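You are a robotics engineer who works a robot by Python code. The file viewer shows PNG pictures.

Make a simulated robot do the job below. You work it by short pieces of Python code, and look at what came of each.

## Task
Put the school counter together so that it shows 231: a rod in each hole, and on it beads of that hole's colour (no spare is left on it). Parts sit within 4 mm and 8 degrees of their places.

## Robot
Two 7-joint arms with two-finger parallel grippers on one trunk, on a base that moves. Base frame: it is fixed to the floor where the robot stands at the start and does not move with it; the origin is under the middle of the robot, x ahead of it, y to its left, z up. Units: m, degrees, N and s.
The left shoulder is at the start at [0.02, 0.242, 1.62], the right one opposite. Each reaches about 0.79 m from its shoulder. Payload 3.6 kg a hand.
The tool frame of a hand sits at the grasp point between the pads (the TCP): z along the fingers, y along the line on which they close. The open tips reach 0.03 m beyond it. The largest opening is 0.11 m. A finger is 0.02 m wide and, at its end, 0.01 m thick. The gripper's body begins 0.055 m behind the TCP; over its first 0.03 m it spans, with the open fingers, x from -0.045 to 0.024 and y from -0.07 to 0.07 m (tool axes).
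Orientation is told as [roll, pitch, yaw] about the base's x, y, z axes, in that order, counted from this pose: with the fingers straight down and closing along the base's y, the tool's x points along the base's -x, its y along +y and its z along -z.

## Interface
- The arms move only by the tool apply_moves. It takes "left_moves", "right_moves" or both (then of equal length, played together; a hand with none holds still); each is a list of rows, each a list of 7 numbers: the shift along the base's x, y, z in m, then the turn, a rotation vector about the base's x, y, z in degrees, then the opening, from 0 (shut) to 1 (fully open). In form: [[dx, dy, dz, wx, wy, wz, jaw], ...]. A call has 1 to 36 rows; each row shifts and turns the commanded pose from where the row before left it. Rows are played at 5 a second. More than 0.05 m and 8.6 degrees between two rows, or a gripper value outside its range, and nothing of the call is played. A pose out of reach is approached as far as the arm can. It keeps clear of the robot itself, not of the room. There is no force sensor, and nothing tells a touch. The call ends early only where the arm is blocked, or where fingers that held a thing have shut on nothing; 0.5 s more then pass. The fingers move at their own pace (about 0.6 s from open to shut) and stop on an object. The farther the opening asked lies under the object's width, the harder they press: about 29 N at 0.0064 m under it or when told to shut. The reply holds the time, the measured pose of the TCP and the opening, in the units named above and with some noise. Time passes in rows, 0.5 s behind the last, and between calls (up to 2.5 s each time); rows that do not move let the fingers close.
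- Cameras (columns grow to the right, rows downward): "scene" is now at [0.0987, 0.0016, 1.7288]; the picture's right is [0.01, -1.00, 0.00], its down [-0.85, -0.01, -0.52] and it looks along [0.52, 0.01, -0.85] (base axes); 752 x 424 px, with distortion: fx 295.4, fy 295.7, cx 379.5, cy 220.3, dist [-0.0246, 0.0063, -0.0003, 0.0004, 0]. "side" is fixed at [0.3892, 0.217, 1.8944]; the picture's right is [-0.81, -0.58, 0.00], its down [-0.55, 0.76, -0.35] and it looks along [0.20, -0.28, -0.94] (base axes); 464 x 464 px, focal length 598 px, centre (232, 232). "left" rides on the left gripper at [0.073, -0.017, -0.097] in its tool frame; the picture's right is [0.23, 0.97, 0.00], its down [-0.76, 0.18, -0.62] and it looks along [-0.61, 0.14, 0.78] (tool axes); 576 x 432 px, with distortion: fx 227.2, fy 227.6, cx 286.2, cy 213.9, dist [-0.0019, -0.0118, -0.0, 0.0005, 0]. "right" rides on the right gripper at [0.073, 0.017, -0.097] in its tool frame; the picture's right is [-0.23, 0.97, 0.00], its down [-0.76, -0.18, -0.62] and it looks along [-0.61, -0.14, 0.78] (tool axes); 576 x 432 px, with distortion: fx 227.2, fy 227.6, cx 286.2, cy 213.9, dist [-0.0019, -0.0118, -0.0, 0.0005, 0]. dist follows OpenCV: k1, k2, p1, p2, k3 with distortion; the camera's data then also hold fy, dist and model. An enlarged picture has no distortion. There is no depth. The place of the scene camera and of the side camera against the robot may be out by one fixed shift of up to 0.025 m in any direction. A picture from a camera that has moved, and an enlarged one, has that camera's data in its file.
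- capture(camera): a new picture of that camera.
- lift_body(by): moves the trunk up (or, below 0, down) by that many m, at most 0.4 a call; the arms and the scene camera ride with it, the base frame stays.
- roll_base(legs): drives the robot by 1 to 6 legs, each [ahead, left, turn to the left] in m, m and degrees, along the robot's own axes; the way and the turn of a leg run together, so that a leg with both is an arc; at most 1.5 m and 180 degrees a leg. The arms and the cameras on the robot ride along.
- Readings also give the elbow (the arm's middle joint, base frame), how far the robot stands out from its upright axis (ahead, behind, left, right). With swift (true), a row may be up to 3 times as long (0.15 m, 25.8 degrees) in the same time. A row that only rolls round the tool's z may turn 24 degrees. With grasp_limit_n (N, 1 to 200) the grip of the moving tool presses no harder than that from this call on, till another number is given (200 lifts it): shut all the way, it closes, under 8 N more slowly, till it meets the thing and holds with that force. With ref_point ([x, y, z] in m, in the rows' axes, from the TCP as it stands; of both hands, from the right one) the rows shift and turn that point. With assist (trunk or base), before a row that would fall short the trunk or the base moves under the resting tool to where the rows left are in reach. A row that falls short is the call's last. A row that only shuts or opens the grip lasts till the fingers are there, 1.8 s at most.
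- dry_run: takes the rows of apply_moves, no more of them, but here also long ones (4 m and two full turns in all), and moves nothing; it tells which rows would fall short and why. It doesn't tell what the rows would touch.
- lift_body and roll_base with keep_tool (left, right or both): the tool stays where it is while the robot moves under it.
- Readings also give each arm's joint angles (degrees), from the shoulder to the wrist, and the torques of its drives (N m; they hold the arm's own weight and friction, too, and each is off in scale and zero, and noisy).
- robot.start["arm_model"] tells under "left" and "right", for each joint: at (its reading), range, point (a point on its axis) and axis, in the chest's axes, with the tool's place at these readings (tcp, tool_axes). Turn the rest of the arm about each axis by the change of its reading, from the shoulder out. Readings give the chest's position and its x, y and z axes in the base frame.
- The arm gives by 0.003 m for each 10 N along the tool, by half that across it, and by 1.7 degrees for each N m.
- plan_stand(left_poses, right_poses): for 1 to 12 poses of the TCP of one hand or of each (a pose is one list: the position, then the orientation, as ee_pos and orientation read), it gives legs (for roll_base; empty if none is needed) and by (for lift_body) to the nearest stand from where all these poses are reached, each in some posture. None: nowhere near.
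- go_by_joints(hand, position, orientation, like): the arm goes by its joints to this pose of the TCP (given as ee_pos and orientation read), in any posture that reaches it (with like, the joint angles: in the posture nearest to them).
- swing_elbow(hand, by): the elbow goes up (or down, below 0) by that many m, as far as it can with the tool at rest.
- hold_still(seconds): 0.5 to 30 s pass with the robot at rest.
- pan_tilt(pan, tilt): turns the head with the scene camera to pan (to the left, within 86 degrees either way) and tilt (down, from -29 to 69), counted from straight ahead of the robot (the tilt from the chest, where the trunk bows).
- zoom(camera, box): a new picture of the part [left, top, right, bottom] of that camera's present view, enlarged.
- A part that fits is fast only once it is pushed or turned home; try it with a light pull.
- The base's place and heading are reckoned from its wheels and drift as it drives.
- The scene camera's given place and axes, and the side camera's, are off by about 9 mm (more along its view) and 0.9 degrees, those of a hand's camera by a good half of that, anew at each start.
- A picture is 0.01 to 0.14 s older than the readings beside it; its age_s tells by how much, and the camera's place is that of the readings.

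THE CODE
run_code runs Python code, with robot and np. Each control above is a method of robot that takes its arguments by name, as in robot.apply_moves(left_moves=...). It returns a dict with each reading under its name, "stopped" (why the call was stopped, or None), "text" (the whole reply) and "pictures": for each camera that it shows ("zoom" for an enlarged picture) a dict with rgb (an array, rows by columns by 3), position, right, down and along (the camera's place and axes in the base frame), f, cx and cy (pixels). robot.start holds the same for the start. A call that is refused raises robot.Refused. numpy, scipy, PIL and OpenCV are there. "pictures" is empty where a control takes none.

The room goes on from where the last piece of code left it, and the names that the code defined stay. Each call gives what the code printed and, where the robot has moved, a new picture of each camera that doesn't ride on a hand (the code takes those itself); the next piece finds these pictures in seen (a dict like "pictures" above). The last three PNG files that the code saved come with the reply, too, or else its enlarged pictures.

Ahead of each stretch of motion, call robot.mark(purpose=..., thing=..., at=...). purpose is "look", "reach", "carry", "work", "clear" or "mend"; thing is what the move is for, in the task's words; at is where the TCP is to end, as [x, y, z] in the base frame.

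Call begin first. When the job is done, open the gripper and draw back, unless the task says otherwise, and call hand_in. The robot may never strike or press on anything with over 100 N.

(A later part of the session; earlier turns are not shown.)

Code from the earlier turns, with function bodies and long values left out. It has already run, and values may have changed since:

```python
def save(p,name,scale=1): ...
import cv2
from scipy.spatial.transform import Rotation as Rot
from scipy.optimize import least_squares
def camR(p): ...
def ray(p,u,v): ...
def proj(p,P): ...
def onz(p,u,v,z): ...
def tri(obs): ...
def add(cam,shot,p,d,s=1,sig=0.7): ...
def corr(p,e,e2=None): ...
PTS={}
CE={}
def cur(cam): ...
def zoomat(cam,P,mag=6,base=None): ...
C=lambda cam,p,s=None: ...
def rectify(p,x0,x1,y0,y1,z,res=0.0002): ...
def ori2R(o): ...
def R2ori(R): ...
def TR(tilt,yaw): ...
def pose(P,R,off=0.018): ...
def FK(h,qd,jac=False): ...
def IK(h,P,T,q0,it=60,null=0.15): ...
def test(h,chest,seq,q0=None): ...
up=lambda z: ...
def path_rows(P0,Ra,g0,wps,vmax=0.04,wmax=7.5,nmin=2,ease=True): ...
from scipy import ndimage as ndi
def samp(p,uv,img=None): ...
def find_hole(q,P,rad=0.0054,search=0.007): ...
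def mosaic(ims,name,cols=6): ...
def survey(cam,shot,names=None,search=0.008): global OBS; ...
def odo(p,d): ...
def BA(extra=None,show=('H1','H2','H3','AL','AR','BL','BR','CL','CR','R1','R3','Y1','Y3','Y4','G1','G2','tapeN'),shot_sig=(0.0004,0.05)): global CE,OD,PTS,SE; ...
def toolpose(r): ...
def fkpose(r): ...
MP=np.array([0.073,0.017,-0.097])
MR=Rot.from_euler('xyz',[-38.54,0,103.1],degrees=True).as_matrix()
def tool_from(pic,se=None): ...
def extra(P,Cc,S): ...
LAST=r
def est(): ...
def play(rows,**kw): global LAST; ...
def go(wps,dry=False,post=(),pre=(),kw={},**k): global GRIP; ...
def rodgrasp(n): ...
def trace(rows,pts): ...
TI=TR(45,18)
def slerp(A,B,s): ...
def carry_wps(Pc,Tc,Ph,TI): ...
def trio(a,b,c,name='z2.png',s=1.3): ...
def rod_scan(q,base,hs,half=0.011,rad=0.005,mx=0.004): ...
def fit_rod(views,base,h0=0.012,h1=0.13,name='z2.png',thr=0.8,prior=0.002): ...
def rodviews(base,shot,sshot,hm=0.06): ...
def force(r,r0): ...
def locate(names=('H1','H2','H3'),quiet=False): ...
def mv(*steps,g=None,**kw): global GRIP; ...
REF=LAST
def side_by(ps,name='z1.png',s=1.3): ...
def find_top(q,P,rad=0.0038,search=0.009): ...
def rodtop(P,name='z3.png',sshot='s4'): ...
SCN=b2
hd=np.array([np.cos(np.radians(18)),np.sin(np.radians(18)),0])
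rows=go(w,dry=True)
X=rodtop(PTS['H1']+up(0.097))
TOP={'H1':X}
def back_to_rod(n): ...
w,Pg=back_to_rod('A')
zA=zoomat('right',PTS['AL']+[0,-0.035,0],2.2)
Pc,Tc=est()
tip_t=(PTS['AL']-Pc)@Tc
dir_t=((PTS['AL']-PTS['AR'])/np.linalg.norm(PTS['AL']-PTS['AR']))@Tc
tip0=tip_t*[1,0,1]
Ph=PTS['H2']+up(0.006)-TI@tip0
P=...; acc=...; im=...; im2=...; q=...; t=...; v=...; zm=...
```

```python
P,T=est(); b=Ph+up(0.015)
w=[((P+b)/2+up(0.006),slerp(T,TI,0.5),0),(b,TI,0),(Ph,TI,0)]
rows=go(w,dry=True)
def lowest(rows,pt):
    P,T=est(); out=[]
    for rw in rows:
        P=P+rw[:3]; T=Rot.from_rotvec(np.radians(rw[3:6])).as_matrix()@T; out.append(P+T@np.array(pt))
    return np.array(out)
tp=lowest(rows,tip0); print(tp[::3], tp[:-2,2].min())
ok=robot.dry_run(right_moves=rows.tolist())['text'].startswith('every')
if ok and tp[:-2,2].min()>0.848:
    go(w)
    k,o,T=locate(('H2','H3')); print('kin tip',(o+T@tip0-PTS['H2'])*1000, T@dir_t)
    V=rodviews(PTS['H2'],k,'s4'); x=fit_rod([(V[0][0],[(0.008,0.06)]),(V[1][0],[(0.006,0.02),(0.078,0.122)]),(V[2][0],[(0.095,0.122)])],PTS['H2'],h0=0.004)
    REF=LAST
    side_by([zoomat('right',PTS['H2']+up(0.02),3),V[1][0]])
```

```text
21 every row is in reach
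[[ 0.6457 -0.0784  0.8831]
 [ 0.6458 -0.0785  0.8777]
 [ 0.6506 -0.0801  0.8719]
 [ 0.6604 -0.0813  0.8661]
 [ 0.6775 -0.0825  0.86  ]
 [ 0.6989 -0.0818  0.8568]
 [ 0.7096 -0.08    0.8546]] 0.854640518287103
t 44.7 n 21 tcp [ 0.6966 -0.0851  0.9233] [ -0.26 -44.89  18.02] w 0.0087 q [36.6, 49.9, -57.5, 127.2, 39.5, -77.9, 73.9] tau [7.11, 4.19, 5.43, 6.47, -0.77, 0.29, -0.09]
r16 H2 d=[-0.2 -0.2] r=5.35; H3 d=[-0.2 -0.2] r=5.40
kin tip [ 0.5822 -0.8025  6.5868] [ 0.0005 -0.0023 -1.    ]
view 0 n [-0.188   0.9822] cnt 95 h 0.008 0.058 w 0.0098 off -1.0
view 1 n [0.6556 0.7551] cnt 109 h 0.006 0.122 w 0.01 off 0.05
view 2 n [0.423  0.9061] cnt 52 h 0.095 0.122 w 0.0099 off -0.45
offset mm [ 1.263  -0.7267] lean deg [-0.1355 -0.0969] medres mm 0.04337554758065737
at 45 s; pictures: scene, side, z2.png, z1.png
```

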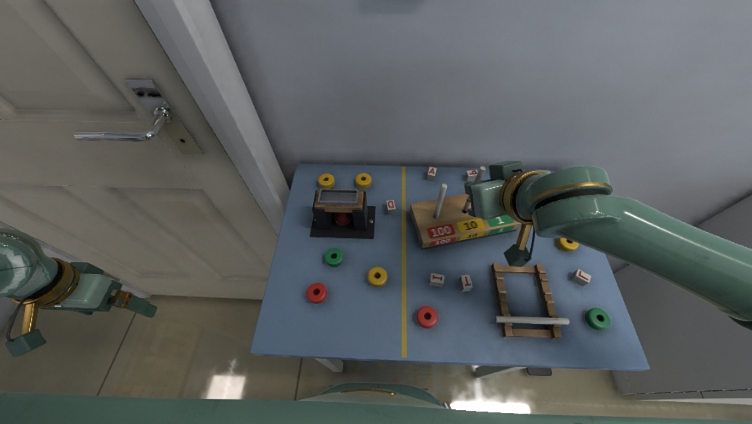

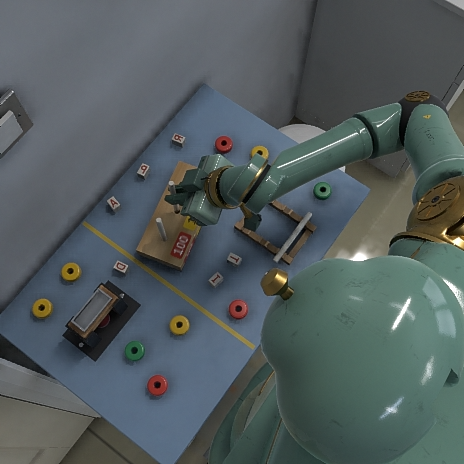

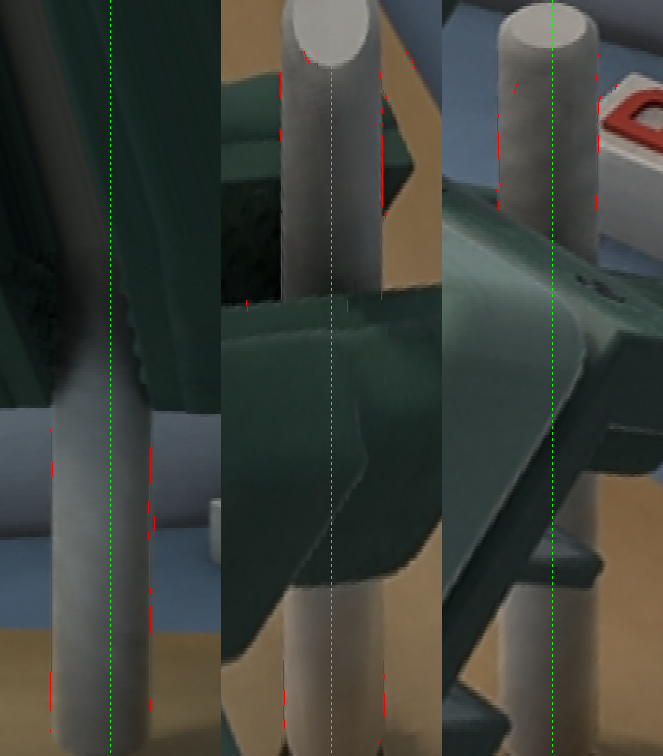

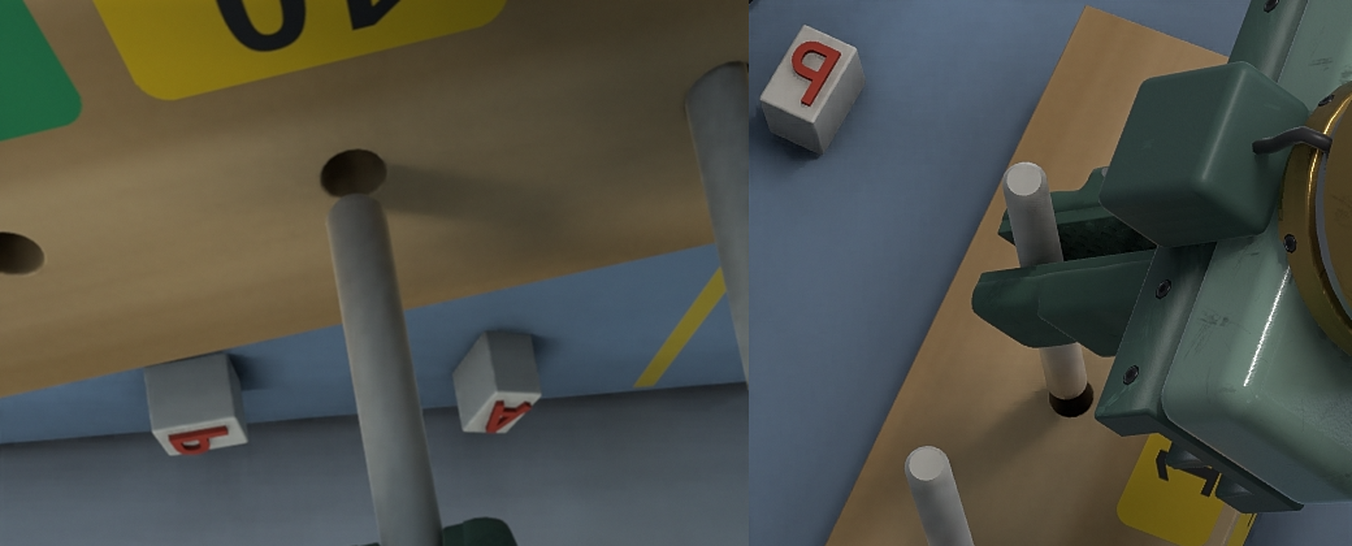

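```python
def insert_rod(H,dx,dy,h,other):
    robot.mark(purpose='work',thing='rod',at=(o-up((h+22.5)/1000)).tolist())
    mv((dx,dy,-(h-3)),(0,0,-3),(0,0,-5))
    F=force(LAST,REF); print('F',F)
    if F[2]>5: return False
    mv((0,0,-8),(0,0,-7),(0,0,-4),(0,0,-3))
    k,o2,T=locate(other); F=force(LAST,REF); print('kin tip',(o2+T@tip0-PTS[H])*1000,'F',F)
    return rodtop(PTS[H]+up(0.097))
X=insert_rod('H2',-1.1,0.5,6.6,('H3',))
side_by([zoomat('right',PTS['H2']+up(0.02),3),zoomat('side',PTS['H2']+up(0.05),6)])
```

```text
t 45.7 n 3 tcp [ 0.6954 -0.0847  0.9114] [ -0.36 -44.84  18.03] w 0.0087 q [35.4, 49.3, -58.0, 125.9, 37.2, -76.4, 73.6] tau [7.67, 3.85, 5.31, 6.68, -0.56, 0.24, -0.11]
F [ 0.2 -0.7 -1. ]
t 46.7 n 4 tcp [ 0.6958 -0.0853  0.8926] [ -0.17 -45.31  18.02] w 0.0087 q [33.5, 48.8, -58.7, 123.3, 33.1, -72.2, 72.6] tau [4.51, 4.55, 3.34, 3.64, 0.12, -0.15, -0.24]
r17 H3 d=[-2.8  0.8] r=5.24
kin tip [  1.1641  -0.4118 -23.692 ] F [-3.1 -0.1  8. ]
  side [ 0.7085 -0.0797  0.9306] 0.75  scene [ 0.7082 -0.08    0.9306] 0.84 top [ 0.7087 -0.0801  0.93  ] miss 0.34
at 47 s; pictures: scene, side, z3.png, z1.png
```

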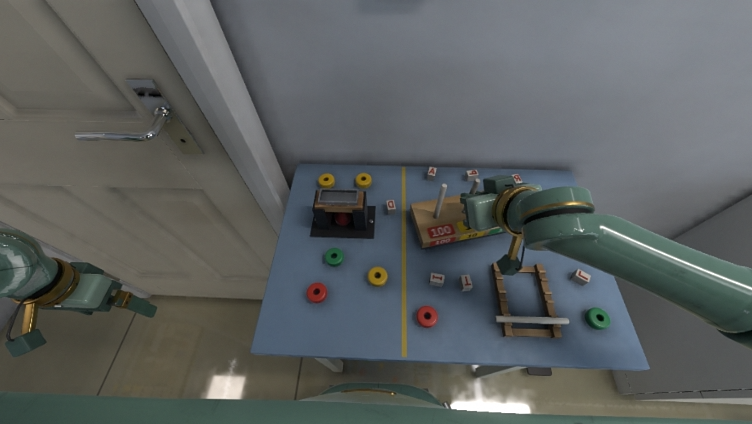

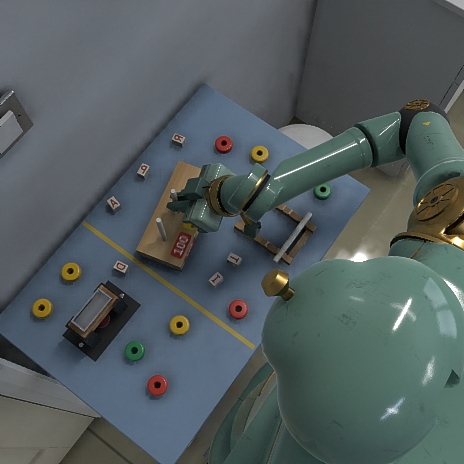

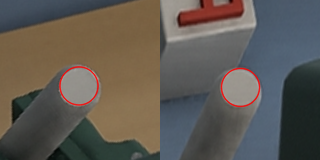

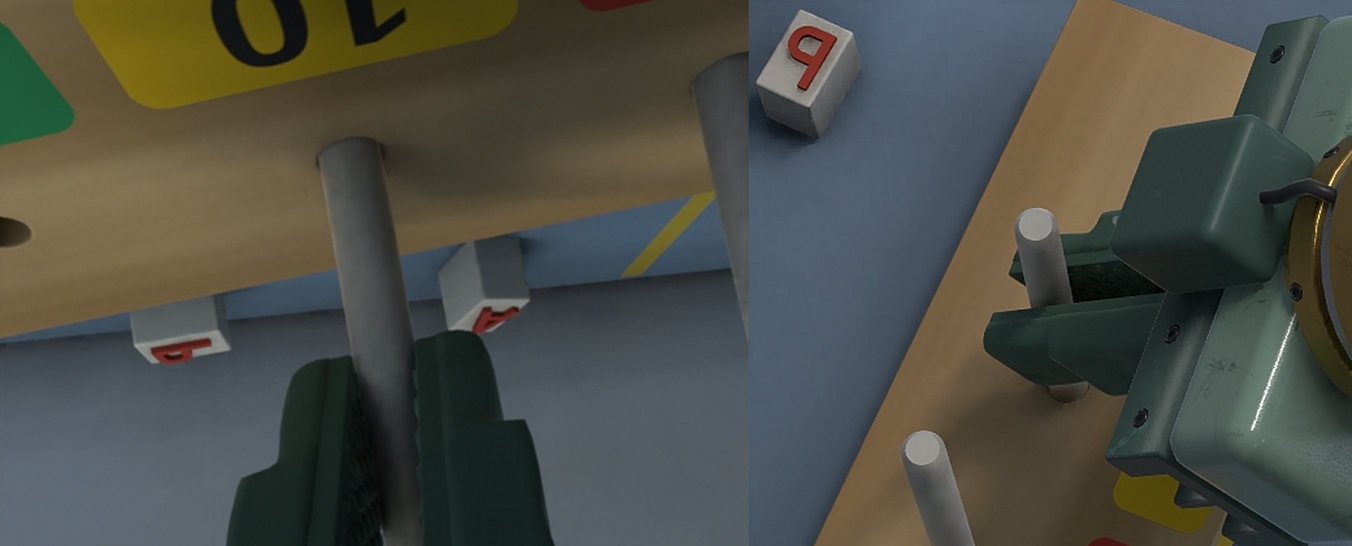

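```python
w,Pg=back_to_rod('C')
robot.mark(purpose='clear',thing='rod',at=w[0][0].tolist())
mv((0,0,3),g=0.024)
w,Pg=back_to_rod('C'); rows=go(w,dry=True)
if robot.dry_run(right_moves=rows.tolist())['text'].startswith('every'):
    robot.mark(purpose='reach',thing='rod',at=Pg.tolist())
    go(w); print(Pg)
    side_by([zoomat('right',PTS['CL']+[0,-0.035,0],2.2),zoomat('scene',Pg,4)])
    TOP['H2']=rodtop(PTS['H2']+up(0.097))
```

```text
t 47.4 n 1 tcp [ 0.6961 -0.0851  0.893 ] [  0.08 -44.8   17.78] w 0.0235 q [33.7, 48.8, -58.6, 123.3, 34.0, -72.6, 72.5] tau [7.57, 3.75, 5.29, 6.47, -0.55, 0.2, -0.17]
25 every row is in reach
t 53.2 n 25 tcp [ 0.5017 -0.1968  0.8332] [  0.25  44.94 -90.02] w 0.0235 q [8.3, 80.4, -50.2, 114.2, 128.3, -43.1, 95.8] tau [4.28, 8.37, 4.26, 4.32, 0.31, 0.16, -0.12]
[ 0.5036 -0.1967  0.8344]
  side [ 0.7096 -0.0799  0.9306] 0.66  scene [ 0.7091 -0.0797  0.9306] 0.71 top [ 0.71   -0.0802  0.9296] miss 0.1
at 53 s; pictures: scene, side, z1.png, z3.png
```

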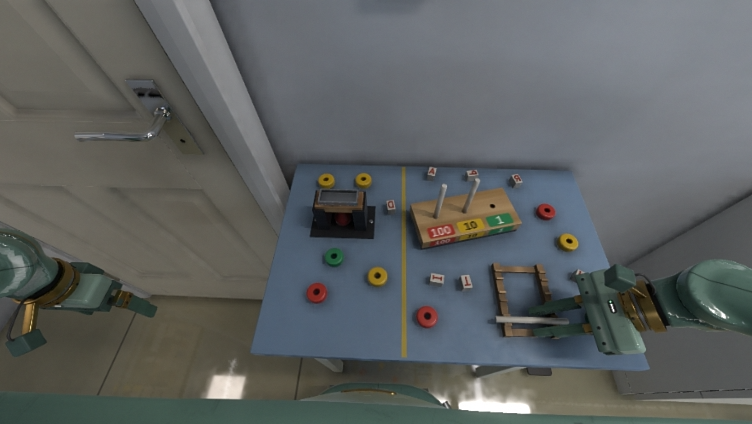

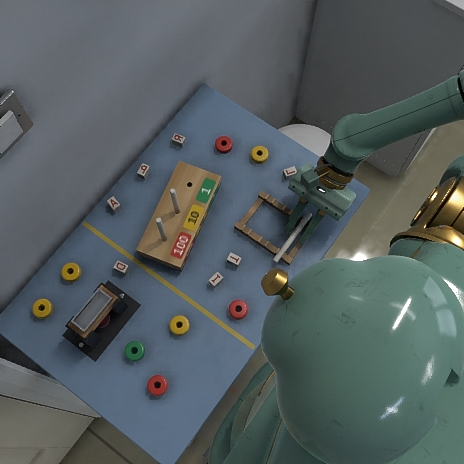

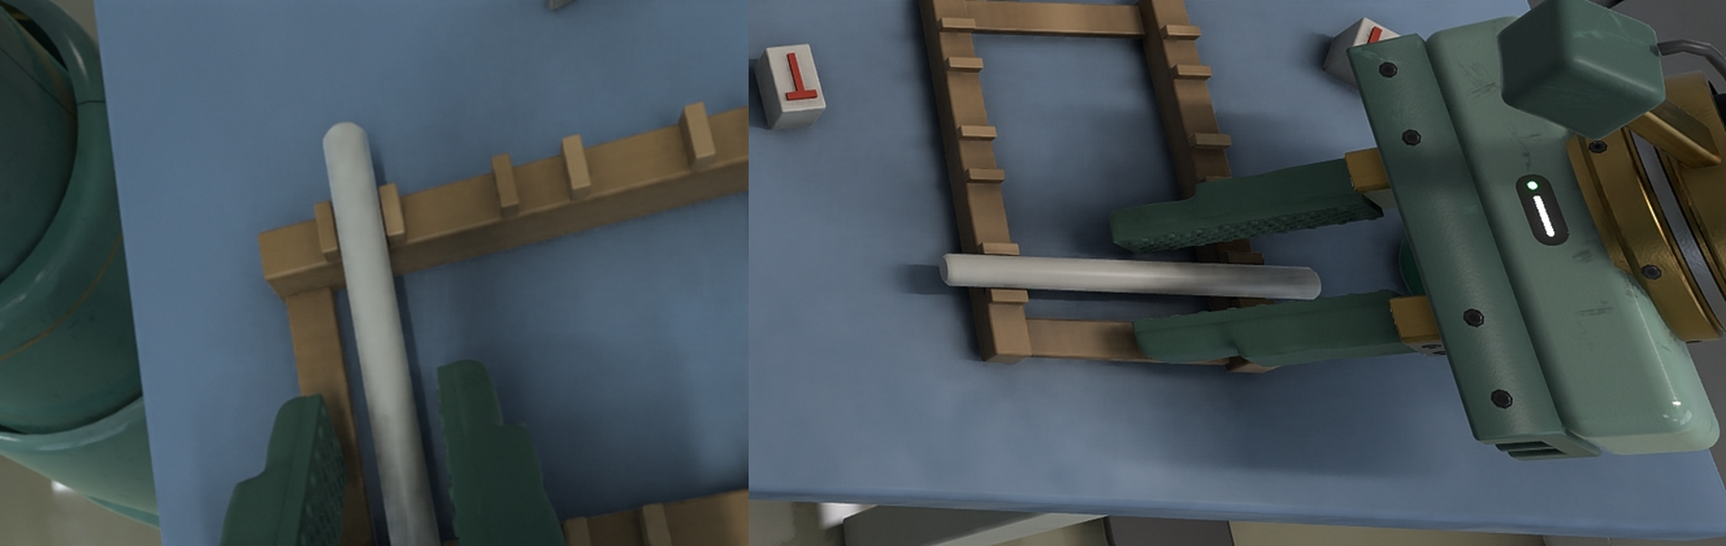

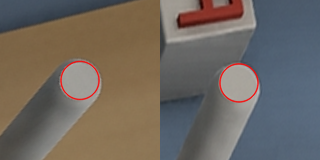

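```python
mv((1.3,0,0.5),g=0)
Pc,Tc=est(); tip_t=(PTS['CL']-Pc)@Tc; dir_t=((PTS['CL']-PTS['CR'])/np.linalg.norm(PTS['CL']-PTS['CR']))@Tc; print(tip_t,dir_t)
tip0=tip_t*[1,0,1]; Ph=PTS['H3']+up(0.006)-TI@tip0+[-0.0008,0.0006,0]
w=carry_wps(Pc,Tc,Ph,TI); rows=go(w,dry=True); tp=lowest(rows,tip0); print(tp[::3])
if 0.007<LAST['right_grip_width']<0.011 and robot.dry_run(right_moves=rows.tolist())['text'].startswith('every'):
    robot.mark(purpose='carry',thing='rod',at=(Ph-up(0.028)).tolist())
    go(w)
    k,o,T=locate(('H3',)); print('kin tip',(o+T@tip0-PTS['H3'])*1000, T@dir_t)
    V=rodviews(PTS['H3'],k,'s4'); x=fit_rod([(V[0][0],[(0.008,0.06)]),(V[1][0],[(0.006,0.02),(0.078,0.122)]),(V[2][0],[(0.095,0.122)])],PTS['H3'],h0=0.004)
    REF=LAST
    side_by([zoomat('right',PTS['H3']+up(0.02),3),V[1][0]])
```

```text
t 53.8 n 1 tcp [ 0.5029 -0.1961  0.8333] [  0.26  44.97 -89.99] w 0.0087 q [8.6, 80.2, -50.2, 114.1, 128.2, -43.4, 96.2] tau [3.85, 8.82, 4.67, 4.71, 0.34, 0.23, -0.17]
[0.0495 0.0011 0.0699] [0.7072 0.0049 0.707 ]
25 every row is in reach
[[ 0.5032 -0.1117  0.8313]
 [ 0.5064 -0.1105  0.8746]
 [ 0.5227 -0.1091  0.8864]
 [ 0.5532 -0.1128  0.8826]
 [ 0.5888 -0.1178  0.8729]
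 [ 0.634  -0.1257  0.8609]
 [ 0.686  -0.1341  0.8546]
 [ 0.7202 -0.1374  0.8545]
 [ 0.7231 -0.1376  0.8397]]
t 59.1 n 25 tcp [ 0.7115 -0.1414  0.9259] [ -0.06 -45.32  18.16] w 0.0087 q [31.0, 57.0, -48.2, 124.3, 43.4, -66.5, 62.5] tau [6.95, 5.72, 5.86, 6.11, -0.58, 0.32, -0.1]
r18 H3 d=[-0.1  0.5] r=5.36
kin tip [1.5704 1.2237 7.6242] [ 0.0041  0.0052 -1.    ]
view 0 n [-0.1806  0.9836] cnt 103 h 0.008 0.059 w 0.0098 off 0.7
view 1 n [0.7074 0.7068] cnt 108 h 0.006 0.122 w 0.0101 off 1.0
view 2 n [0.5241 0.8517] cnt 46 h 0.095 0.122 w 0.0099 off 0.85
offset mm [1.1672 0.9309] lean deg [-0.3231 -0.0879] medres mm 0.027070062135962088
at 59 s; pictures: scene, side, z2.png, z1.png
```

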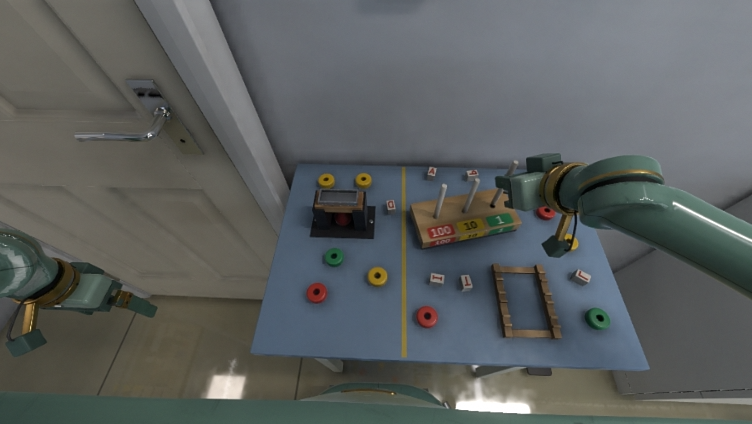

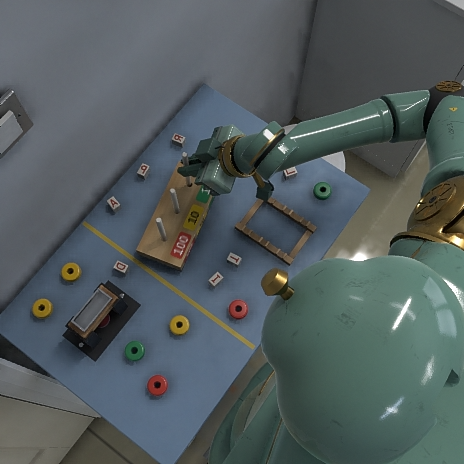

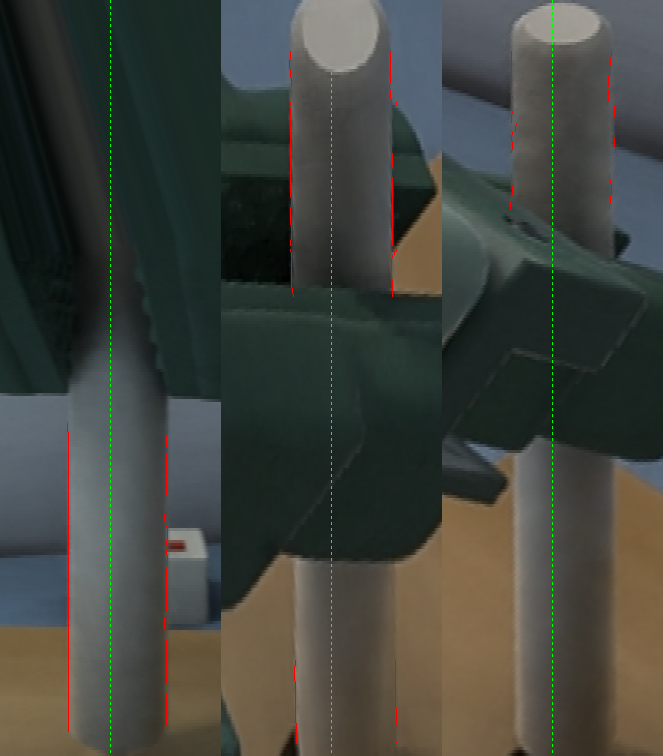

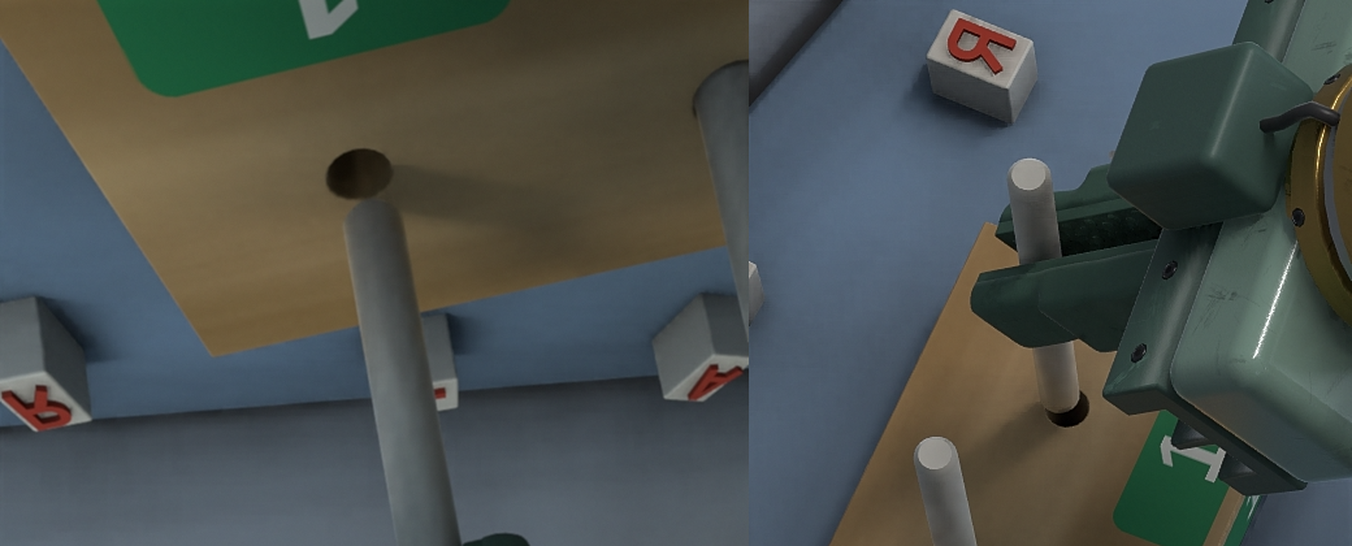

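```python
X=insert_rod('H3',-1.2,-1.0,7.6,('H3',))
side_by([zoomat('right',PTS['H3']+up(0.02),3),zoomat('side',PTS['H3']+up(0.05),6)])
# places of the letter blocks and the rack, for planning the bead grasps
qs=C('side',robot.start['pictures']['side'],'d0')
BLK={n:onz(qs,*uv,0.821) for n,uv in dict(L=(291,171),T=(234,258),I=(215,279),D=(120,266),A=(112,203),P=(143,169),R=(177,138)).items()}
print(BLK)
```

```text
t 60.1 n 3 tcp [ 0.7104 -0.1427  0.9125] [ -0.   -45.25  18.03] w 0.0087 q [29.5, 56.6, -48.5, 122.9, 41.1, -64.5, 62.0] tau [6.81, 5.18, 5.65, 5.99, -0.55, 0.27, -0.11]
F [-0.9 -1.1  0.9]
t 61.4 n 4 tcp [ 0.7092 -0.1429  0.8949] [ -0.32 -45.84  18.32] w 0.0087 q [28.4, 55.9, -50.2, 120.6, 36.6, -60.8, 62.1] tau [3.66, 5.36, 2.45, 3.81, 0.72, -0.12, -0.09]
r19 H3(x) d=[0.2 4.3] r=5.20
kin tip [  0.3678  -0.2    -23.0215] F [-1.  -0.7  8.5]
  side [ 0.7223 -0.138   0.9307] 0.82  scene [ 0.7218 -0.1374  0.9307] 0.81 top [ 0.7228 -0.1382  0.9296] miss 0.39
{'L': array([ 0.5839, -0.2832,  0.821 ]), 'T': array([ 0.57 , -0.071,  0.821]), 'I': array([ 0.5747, -0.0175,  0.821 ]), 'D': array([0.7328, 0.066 , 0.821 ]), 'A': array([ 0.8263, -0.0232,  0.821 ]), 'P': array([ 0.8233, -0.1152,  0.821 ]), 'R': array([ 0.8112, -0.2094,  0.821 ])}
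at 61 s; pictures: scene, side, z3.png, z1.png
```

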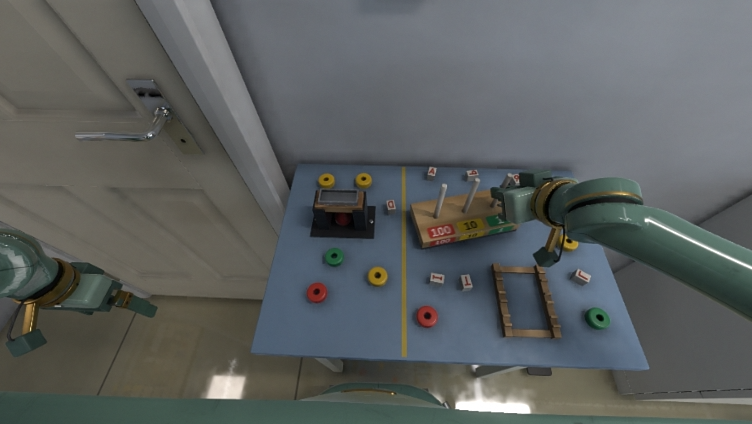

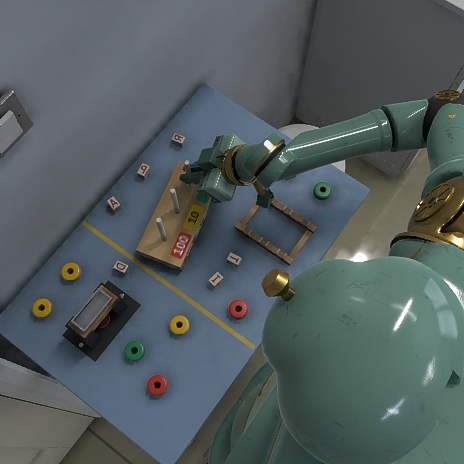

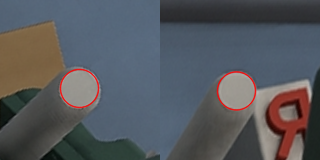

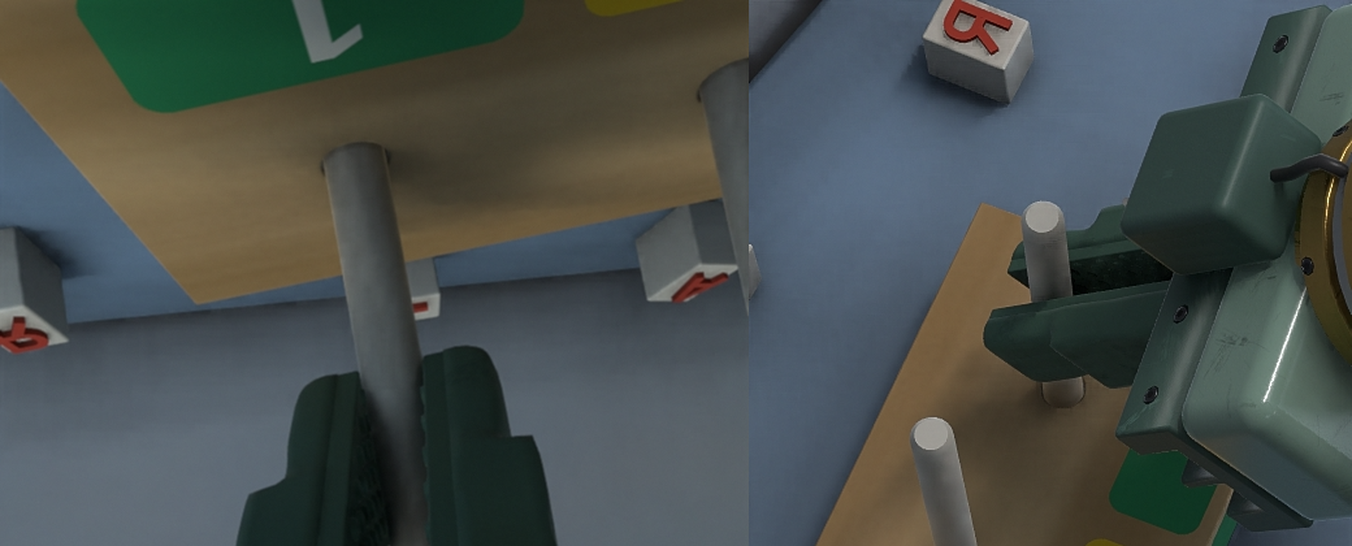

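```python
ZB=0.8072
def beadT(a):
    a=np.radians(a); return np.array([0.01,0,0.03])+0.006*np.array([-np.sin(a),0,-np.cos(a)])+0.002*np.array([-np.cos(a),0,np.sin(a)])
BT=beadT(35); print(BT)
def hdv(y): return np.array([np.cos(np.radians(y)),np.sin(np.radians(y)),0])
def bc(n): return np.r_[PTS[n][:2],ZB]
P,T=est(); a=P-hd*0.036+up(0.012)
robot.mark(purpose='clear',thing='rod',at=a.tolist())
mv((0,0,3),g=0.024)
TB=TR(35,14); Pg=bc('Y4')-TB@BT
w=[(a,T,0.03),(Pg+up(0.04),TB,0.056),(Pg+up(0.001),TB,0.056)]
rows=go(w,dry=True,vmax=0.035)
if robot.dry_run(right_moves=rows.tolist())['text'].startswith('every'):
    robot.mark(purpose='reach',thing='yellow bead',at=Pg.tolist())
    go(w,vmax=0.035); print(Pg)
    k,o,T=locate(('Y4',)); print('bead in tool',(bc('Y4')-o)@T,BT,'err',(o-Pg)*1000)
    BOX=[190,95,382,239]
    zpre=robot.zoom(camera='right',box=BOX)['pictures']['zoom']
    side_by([zpre,zoomat('scene',bc('Y4'),6),zoomat('side',bc('Y4'),6)],s=1.1)
    for n in('H1','H2','H3'): TOP[n]=rodtop(PTS[n]+up(0.0965))
```

```text
[0.0049 0.     0.0262]
t 62.1 n 1 tcp [ 0.71   -0.1432  0.8942] [ -0.1  -45.29  18.18] w 0.0238 q [28.8, 56.0, -50.4, 120.7, 37.4, -61.3, 62.1] tau [7.32, 5.74, 5.71, 6.03, -0.45, 0.32, -0.17]
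9 every row is in reach
t 64.5 n 9 tcp [ 0.6461 -0.2839  0.832 ] [  0.14 -35.02  13.81] w 0.0556 q [16.6, 75.7, -49.7, 113.9, 41.0, -38.4, 54.4] tau [4.91, 8.86, 5.76, 4.8, -0.34, 0.25, -0.09]
[ 0.6474 -0.2845  0.8315]
r20 Y4(x) d=[-0.6 -0.3] r=5.16
bead in tool [ 0.0043 -0.0009  0.0273] [0.0049 0.     0.0262] err [-1.3039  0.5961  0.4911]
  side [ 0.6957 -0.0223  0.93  ] 0.52  scene [ 0.6957 -0.0222  0.93  ] 0.65 top [ 0.6957 -0.0223  0.9301] miss 0.1
  side [ 0.7098 -0.08    0.9301] 0.71  scene [ 0.7097 -0.08    0.9301] 0.7 top [ 0.7099 -0.0801  0.9299] miss 0.02
  side [ 0.7242 -0.1381  0.9302] 0.73  scene [ 0.7241 -0.138   0.9302] 0.74 top [ 0.7243 -0.1381  0.93  ] miss 0.06
at 64 s; pictures: scene, side, z1.png, z3.png
```

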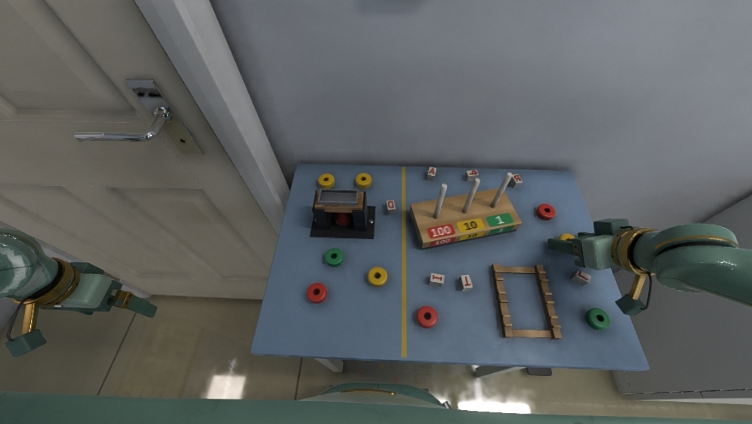

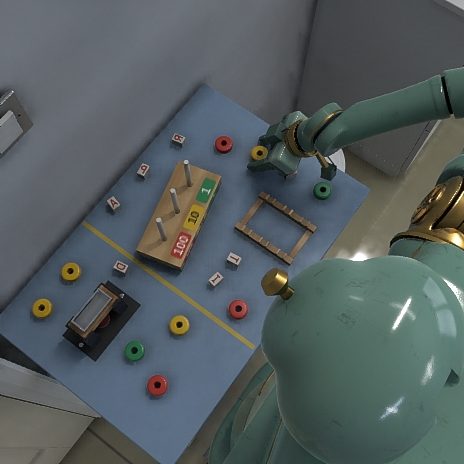

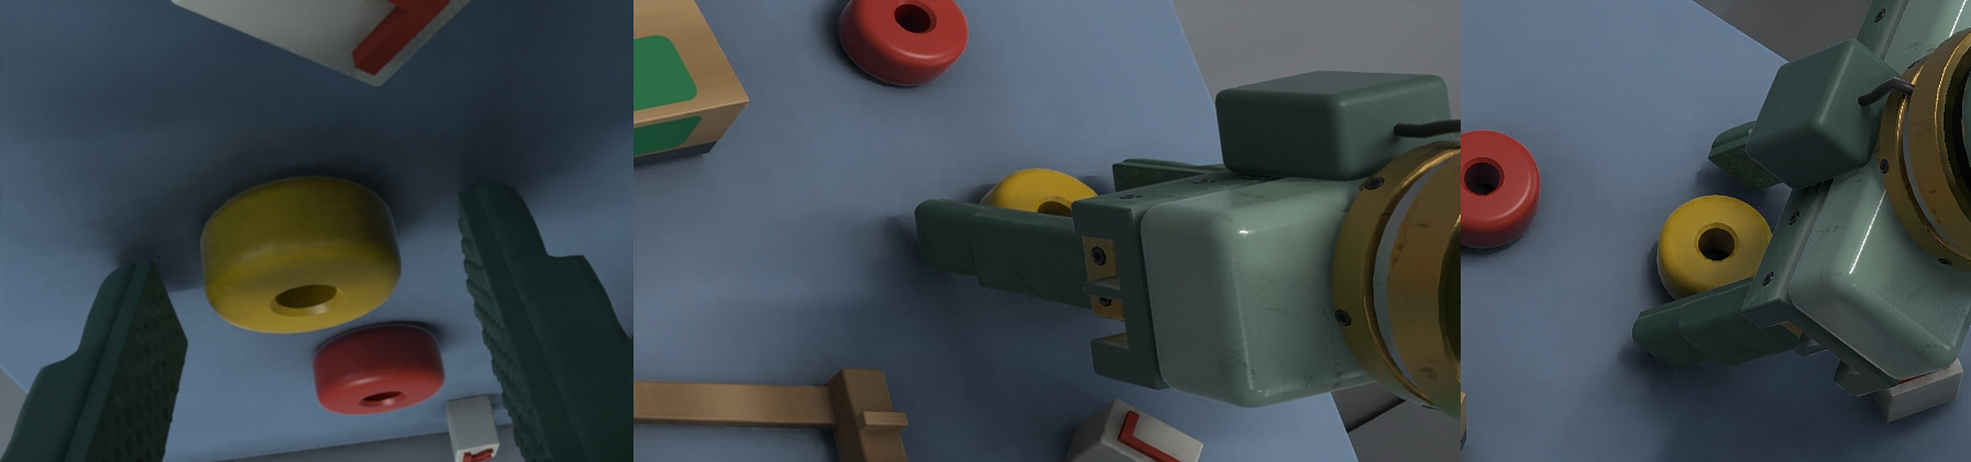

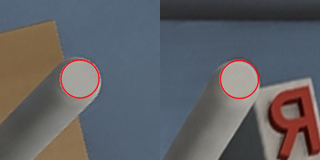

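```python
def toolcam(z):
    return corr(dict(z,position=MP,right=MR[:,0],down=MR[:,1],along=MR[:,2]),CE['right'])
SHAPE=np.array([0.018,0.008,0.004])
def outline(q,c,ax,sh,n=90):
    v=c-q['position']; D=np.linalg.norm(v); v=v/D; e1=np.cross(v,q['down']); e1/=np.linalg.norm(e1); e2=np.cross(v,e1)
    th=np.linspace(0,2*np.pi,n,endpoint=False); u=np.cos(th)[:,None]*e1+np.sin(th)[:,None]*e2; m=u
    for i in range(4):
        ma=m@ax; h=(sh[0]-sh[2])*np.sqrt(1-ma**2)+(sh[1]-sh[2])*abs(ma)+sh[2]; s=(h/D)[:,None]; m=u*np.sqrt(1-s**2)-v*s
    ma=m@ax; mp=m-ma[:,None]*ax; mp/=np.linalg.norm(mp,axis=1)[:,None]
    return c+(sh[0]-sh[2])*mp+(sh[1]-sh[2])*np.sign(ma)[:,None]*ax+sh[2]*m,m
def raydist(o,d,c,ax,sh):
    t=(d@(c-o))[:,None]+np.linspace(-0.02,0.02,161); X=o+t[...,None]*d[:,None]-c; z=X@ax; rr=np.sqrt(np.maximum((X**2).sum(-1)-z**2,0))
    a=rr-(sh[0]-sh[2]); b=abs(z)-(sh[1]-sh[2])
    return (np.hypot(np.maximum(a,0),np.maximum(b,0))+np.minimum(np.maximum(a,b),0)).min(1)-sh[2]
def cmask(rgb,col):
    f=ndi.gaussian_filter(rgb.astype('f4'),(0.7,0.7,0)); r,g,b=f[...,0],f[...,1],f[...,2]
    if col=='Y': return (r>1.7*b+4)&(r>0.9*g)&(g>0.6*r)
    if col=='R': return (r>1.35*g+4)&(r>1.25*b)&(b>0.55*g)
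    return (g>1.9*r+2)&(g>1.2*b)&(g>25)
def bead_edges(q,c,ax,col,rng=0.005):
    X,m=outline(q,c,ax,SHAPE,140); s=np.linspace(-rng,rng,int(rng*2e4)+1); uv=proj(q,(X[:,None]+m[:,None]*s[None,:,None]).reshape(-1,3)).reshape(len(X),len(s),2)
    M=samp(q,uv,cmask(q['rgb'],col).astype('f4')); I=samp(q,uv); G=np.linalg.norm(ndi.gaussian_filter1d(I,2,axis=1,order=1),axis=2); out=[]
    for i in range(len(X)):
        cs=np.cumsum(M[i]-0.5); j=cs.argmax()
        if j<8 or j>len(s)-9 or M[i,max(0,j-10):j].mean()<0.8: continue
        j=j-5+G[i,j-5:j+8].argmax(); out.append(uv[i,j])
    return np.array(out).reshape(-1,2)
def fit_bead(qs,c,ax,col,shape=False,name='z2.png',axsig=6,psig=0.004):
    c0=np.array(c,float); ax0=np.array(ax,float); e1=np.cross(ax0,[0,1,0]); e1/=np.linalg.norm(e1); e2=np.cross(ax0,e1); x=np.zeros(8)
    def un(x):
        a=ax0+x[3]*e1*50+x[4]*e2*50; return c0+x[:3],a/np.linalg.norm(a),SHAPE+x[5:]
    for rng in(0.006,0.002):
        c,ax,sh=un(x); E=[bead_edges(q,c,ax,col,rng) for q in qs]; Ds=[]
        for q,e in zip(qs,E):
            d=np.c_[(e-[q['cx'],q['cy']])/q['f'],np.ones(len(e))]@camR(q).T; Ds.append(d/np.linalg.norm(d,axis=1)[:,None])
        def f(x,fs):
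            c,ax,sh=un(x); r=np.concatenate([raydist(q['position'],d,c,ax,sh) for q,d in zip(qs,Ds) if len(d)])
            r=np.sign(r)*fs*np.sqrt(np.log1p((r/fs)**2))/0.0004
            return np.r_[r,x[:3]/psig,x[3:5]*50/np.radians(axsig),x[5:]/(np.array([1e-6,2e-3,2e-3]) if shape else 1e-6)]
        for fs in(0.001,0.00015): x=least_squares(f,x,args=(fs,),x_scale=1e-3,diff_step=None).x
    c,ax,sh=un(x); ims=[]; inl=[]
    for q,e,d in zip(qs,E,Ds):
        im=q['rgb'].copy(); res=raydist(q['position'],d,c,ax,sh) if len(d) else np.zeros(0); inl.append(int((abs(res)<0.0003).sum()))
        cv2.polylines(im,[((proj(q,outline(q,c,ax,sh)[0])-0.5)*16).astype('i4')],True,(0,255,255),1,cv2.LINE_AA,4)
        th=np.linspace(0,6.283,40)[:,None]; u1=np.cross(ax,e2);u1/=np.linalg.norm(u1)
        cv2.polylines(im,[((proj(q,c+ax*sh[1]+0.0067*(np.cos(th)*u1+np.sin(th)*np.cross(ax,u1)))-0.5)*16).astype('i4')],True,(0,255,255),1,cv2.LINE_AA,4)
        for p in e: cv2.circle(im,(int(p[0]),int(p[1])),1,(255,0,255),-1)
        ims.append(im[:420])
    mosaic(ims,name); print('bead',c,'d',np.round((c-c0)*1000,2),'axis',ax,'tilt',round(np.degrees(np.arccos(min(1,ax@ax0))),1),'inl',inl,sh if shape else '')
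    return c,ax,sh
c,ax,sh=fit_bead([toolcam(zpre)],BT,T[2],'Y',shape=True,axsig=0.2); print('world',o+T@c)
SHAPE=sh
for n in('R3','R1','Y1','G2','Y3'):
    c_,_,_=fit_bead([C('side',zoomat('side',bc(n),6),'d0'),C('scene',dict(zoomat('scene',bc(n),6),**{k:SCN[k] for k in('position','right','down','along')}),'s4')],bc(n),[0,0,1],n[0],name='z3.png',axsig=0.2)
```

```text
bead [ 0.0039 -0.0017  0.0289] d [-1.06 -1.67  2.7 ] axis [-0.5737  0.0013 -0.8191] tilt 0.0 inl [115] [0.018  0.0084 0.0042]
world [ 0.6595 -0.2822  0.8061]
bead [ 0.7305 -0.2585  0.8064] d [ 0.74 -0.36 -0.79] axis [ 0.0006 -0.0007  1.    ] tilt 0.1 inl [68, 76] 
bead [0.5077 0.0017 0.8071] d [ 0.11  0.14 -0.12] axis [-0.0003  0.0005  1.    ] tilt 0.0 inl [84, 82] 
bead [0.5772 0.0882 0.8078] d [-0.1   0.12  0.58] axis [-0.0003 -0.0002  1.    ] tilt 0.0 inl [91, 94] 
bead [ 0.5141 -0.2959  0.7989] d [ 2.53 -6.3  -8.34] axis [ 0.0007 -0.001   1.    ] tilt 0.1 inl [21, 81] 
bead [0.8032 0.1276 0.8073] d [0.24 0.11 0.14] axis [0.0008 0.0003 1.    ] tilt 0.0 inl [96, 87]
at 64 s; pictures: z2.png, z3.png
```

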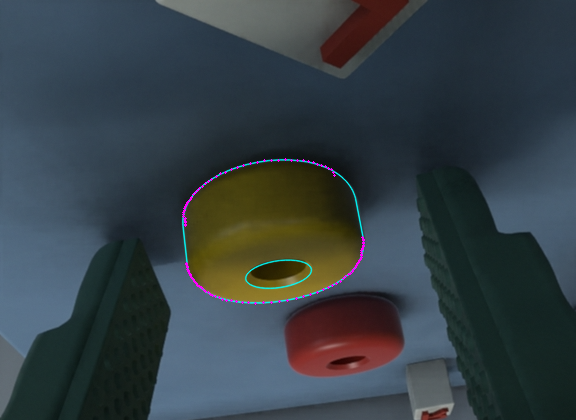

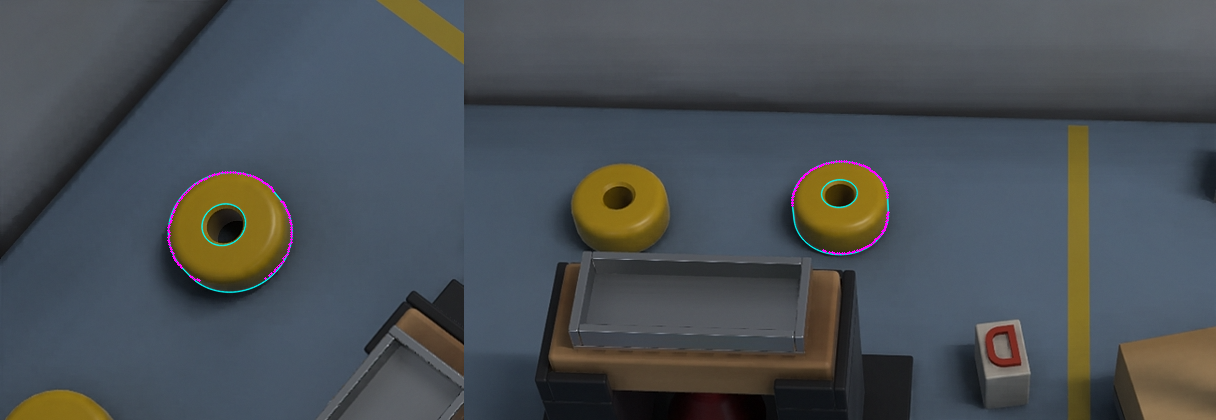

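```python
d=(hdv(14)*1.8-T[:,1]*1.4-up(1.3)); mv(tuple(d),g=0.046); 
mv((0,0,0),g=0)
zpost=robot.zoom(camera='right',box=BOX)['pictures']['zoom']
P,T=est(); cb,ab,_=fit_bead([toolcam(zpost)],BT,T[2],'Y'); print('world',P+T@cb,T@ab)
c_,_,_=fit_bead([C('side',zoomat('side',bc('Y4'),6),'d0'),C('right',zpost)],bc('Y4'),[0,0,1],'Y',name='z3.png',axsig=2); print('tool',(c_-tool_from(zpost)[0])@tool_from(zpost)[1])
```

```text
t 65.1 n 1 tcp [ 0.6488 -0.2846  0.8307] [  0.19 -34.99  13.82] w 0.0455 q [17.0, 75.3, -49.9, 113.3, 41.6, -38.3, 53.6] tau [5.21, 9.13, 5.63, 4.63, -0.37, 0.34, -0.1]
t 66.1 n 1 tcp [ 0.6486 -0.2848  0.8308] [  0.1  -34.98  13.85] w 0.0339 q [17.0, 75.4, -49.8, 113.3, 41.6, -38.4, 53.6] tau [5.11, 9.13, 5.61, 4.56, -0.35, 0.33, -0.16]
bead [ 0.0045 -0.0004  0.0264] d [-0.42 -0.43  0.19] axis [-0.5702 -0.0042 -0.8215] tilt 0.4 inl [114] 
world [ 0.6598 -0.2824  0.8066] [-0.0024 -0.0064  1.    ]
bead [ 0.6579 -0.2825  0.8074] d [-0.2  -0.68  0.17] axis [ 0.019  -0.002   0.9998] tilt 1.1 inl [52, 103] 
tool [ 0.0052 -0.0001  0.0252]
at 66 s; pictures: scene, side, z2.png, z3.png
```

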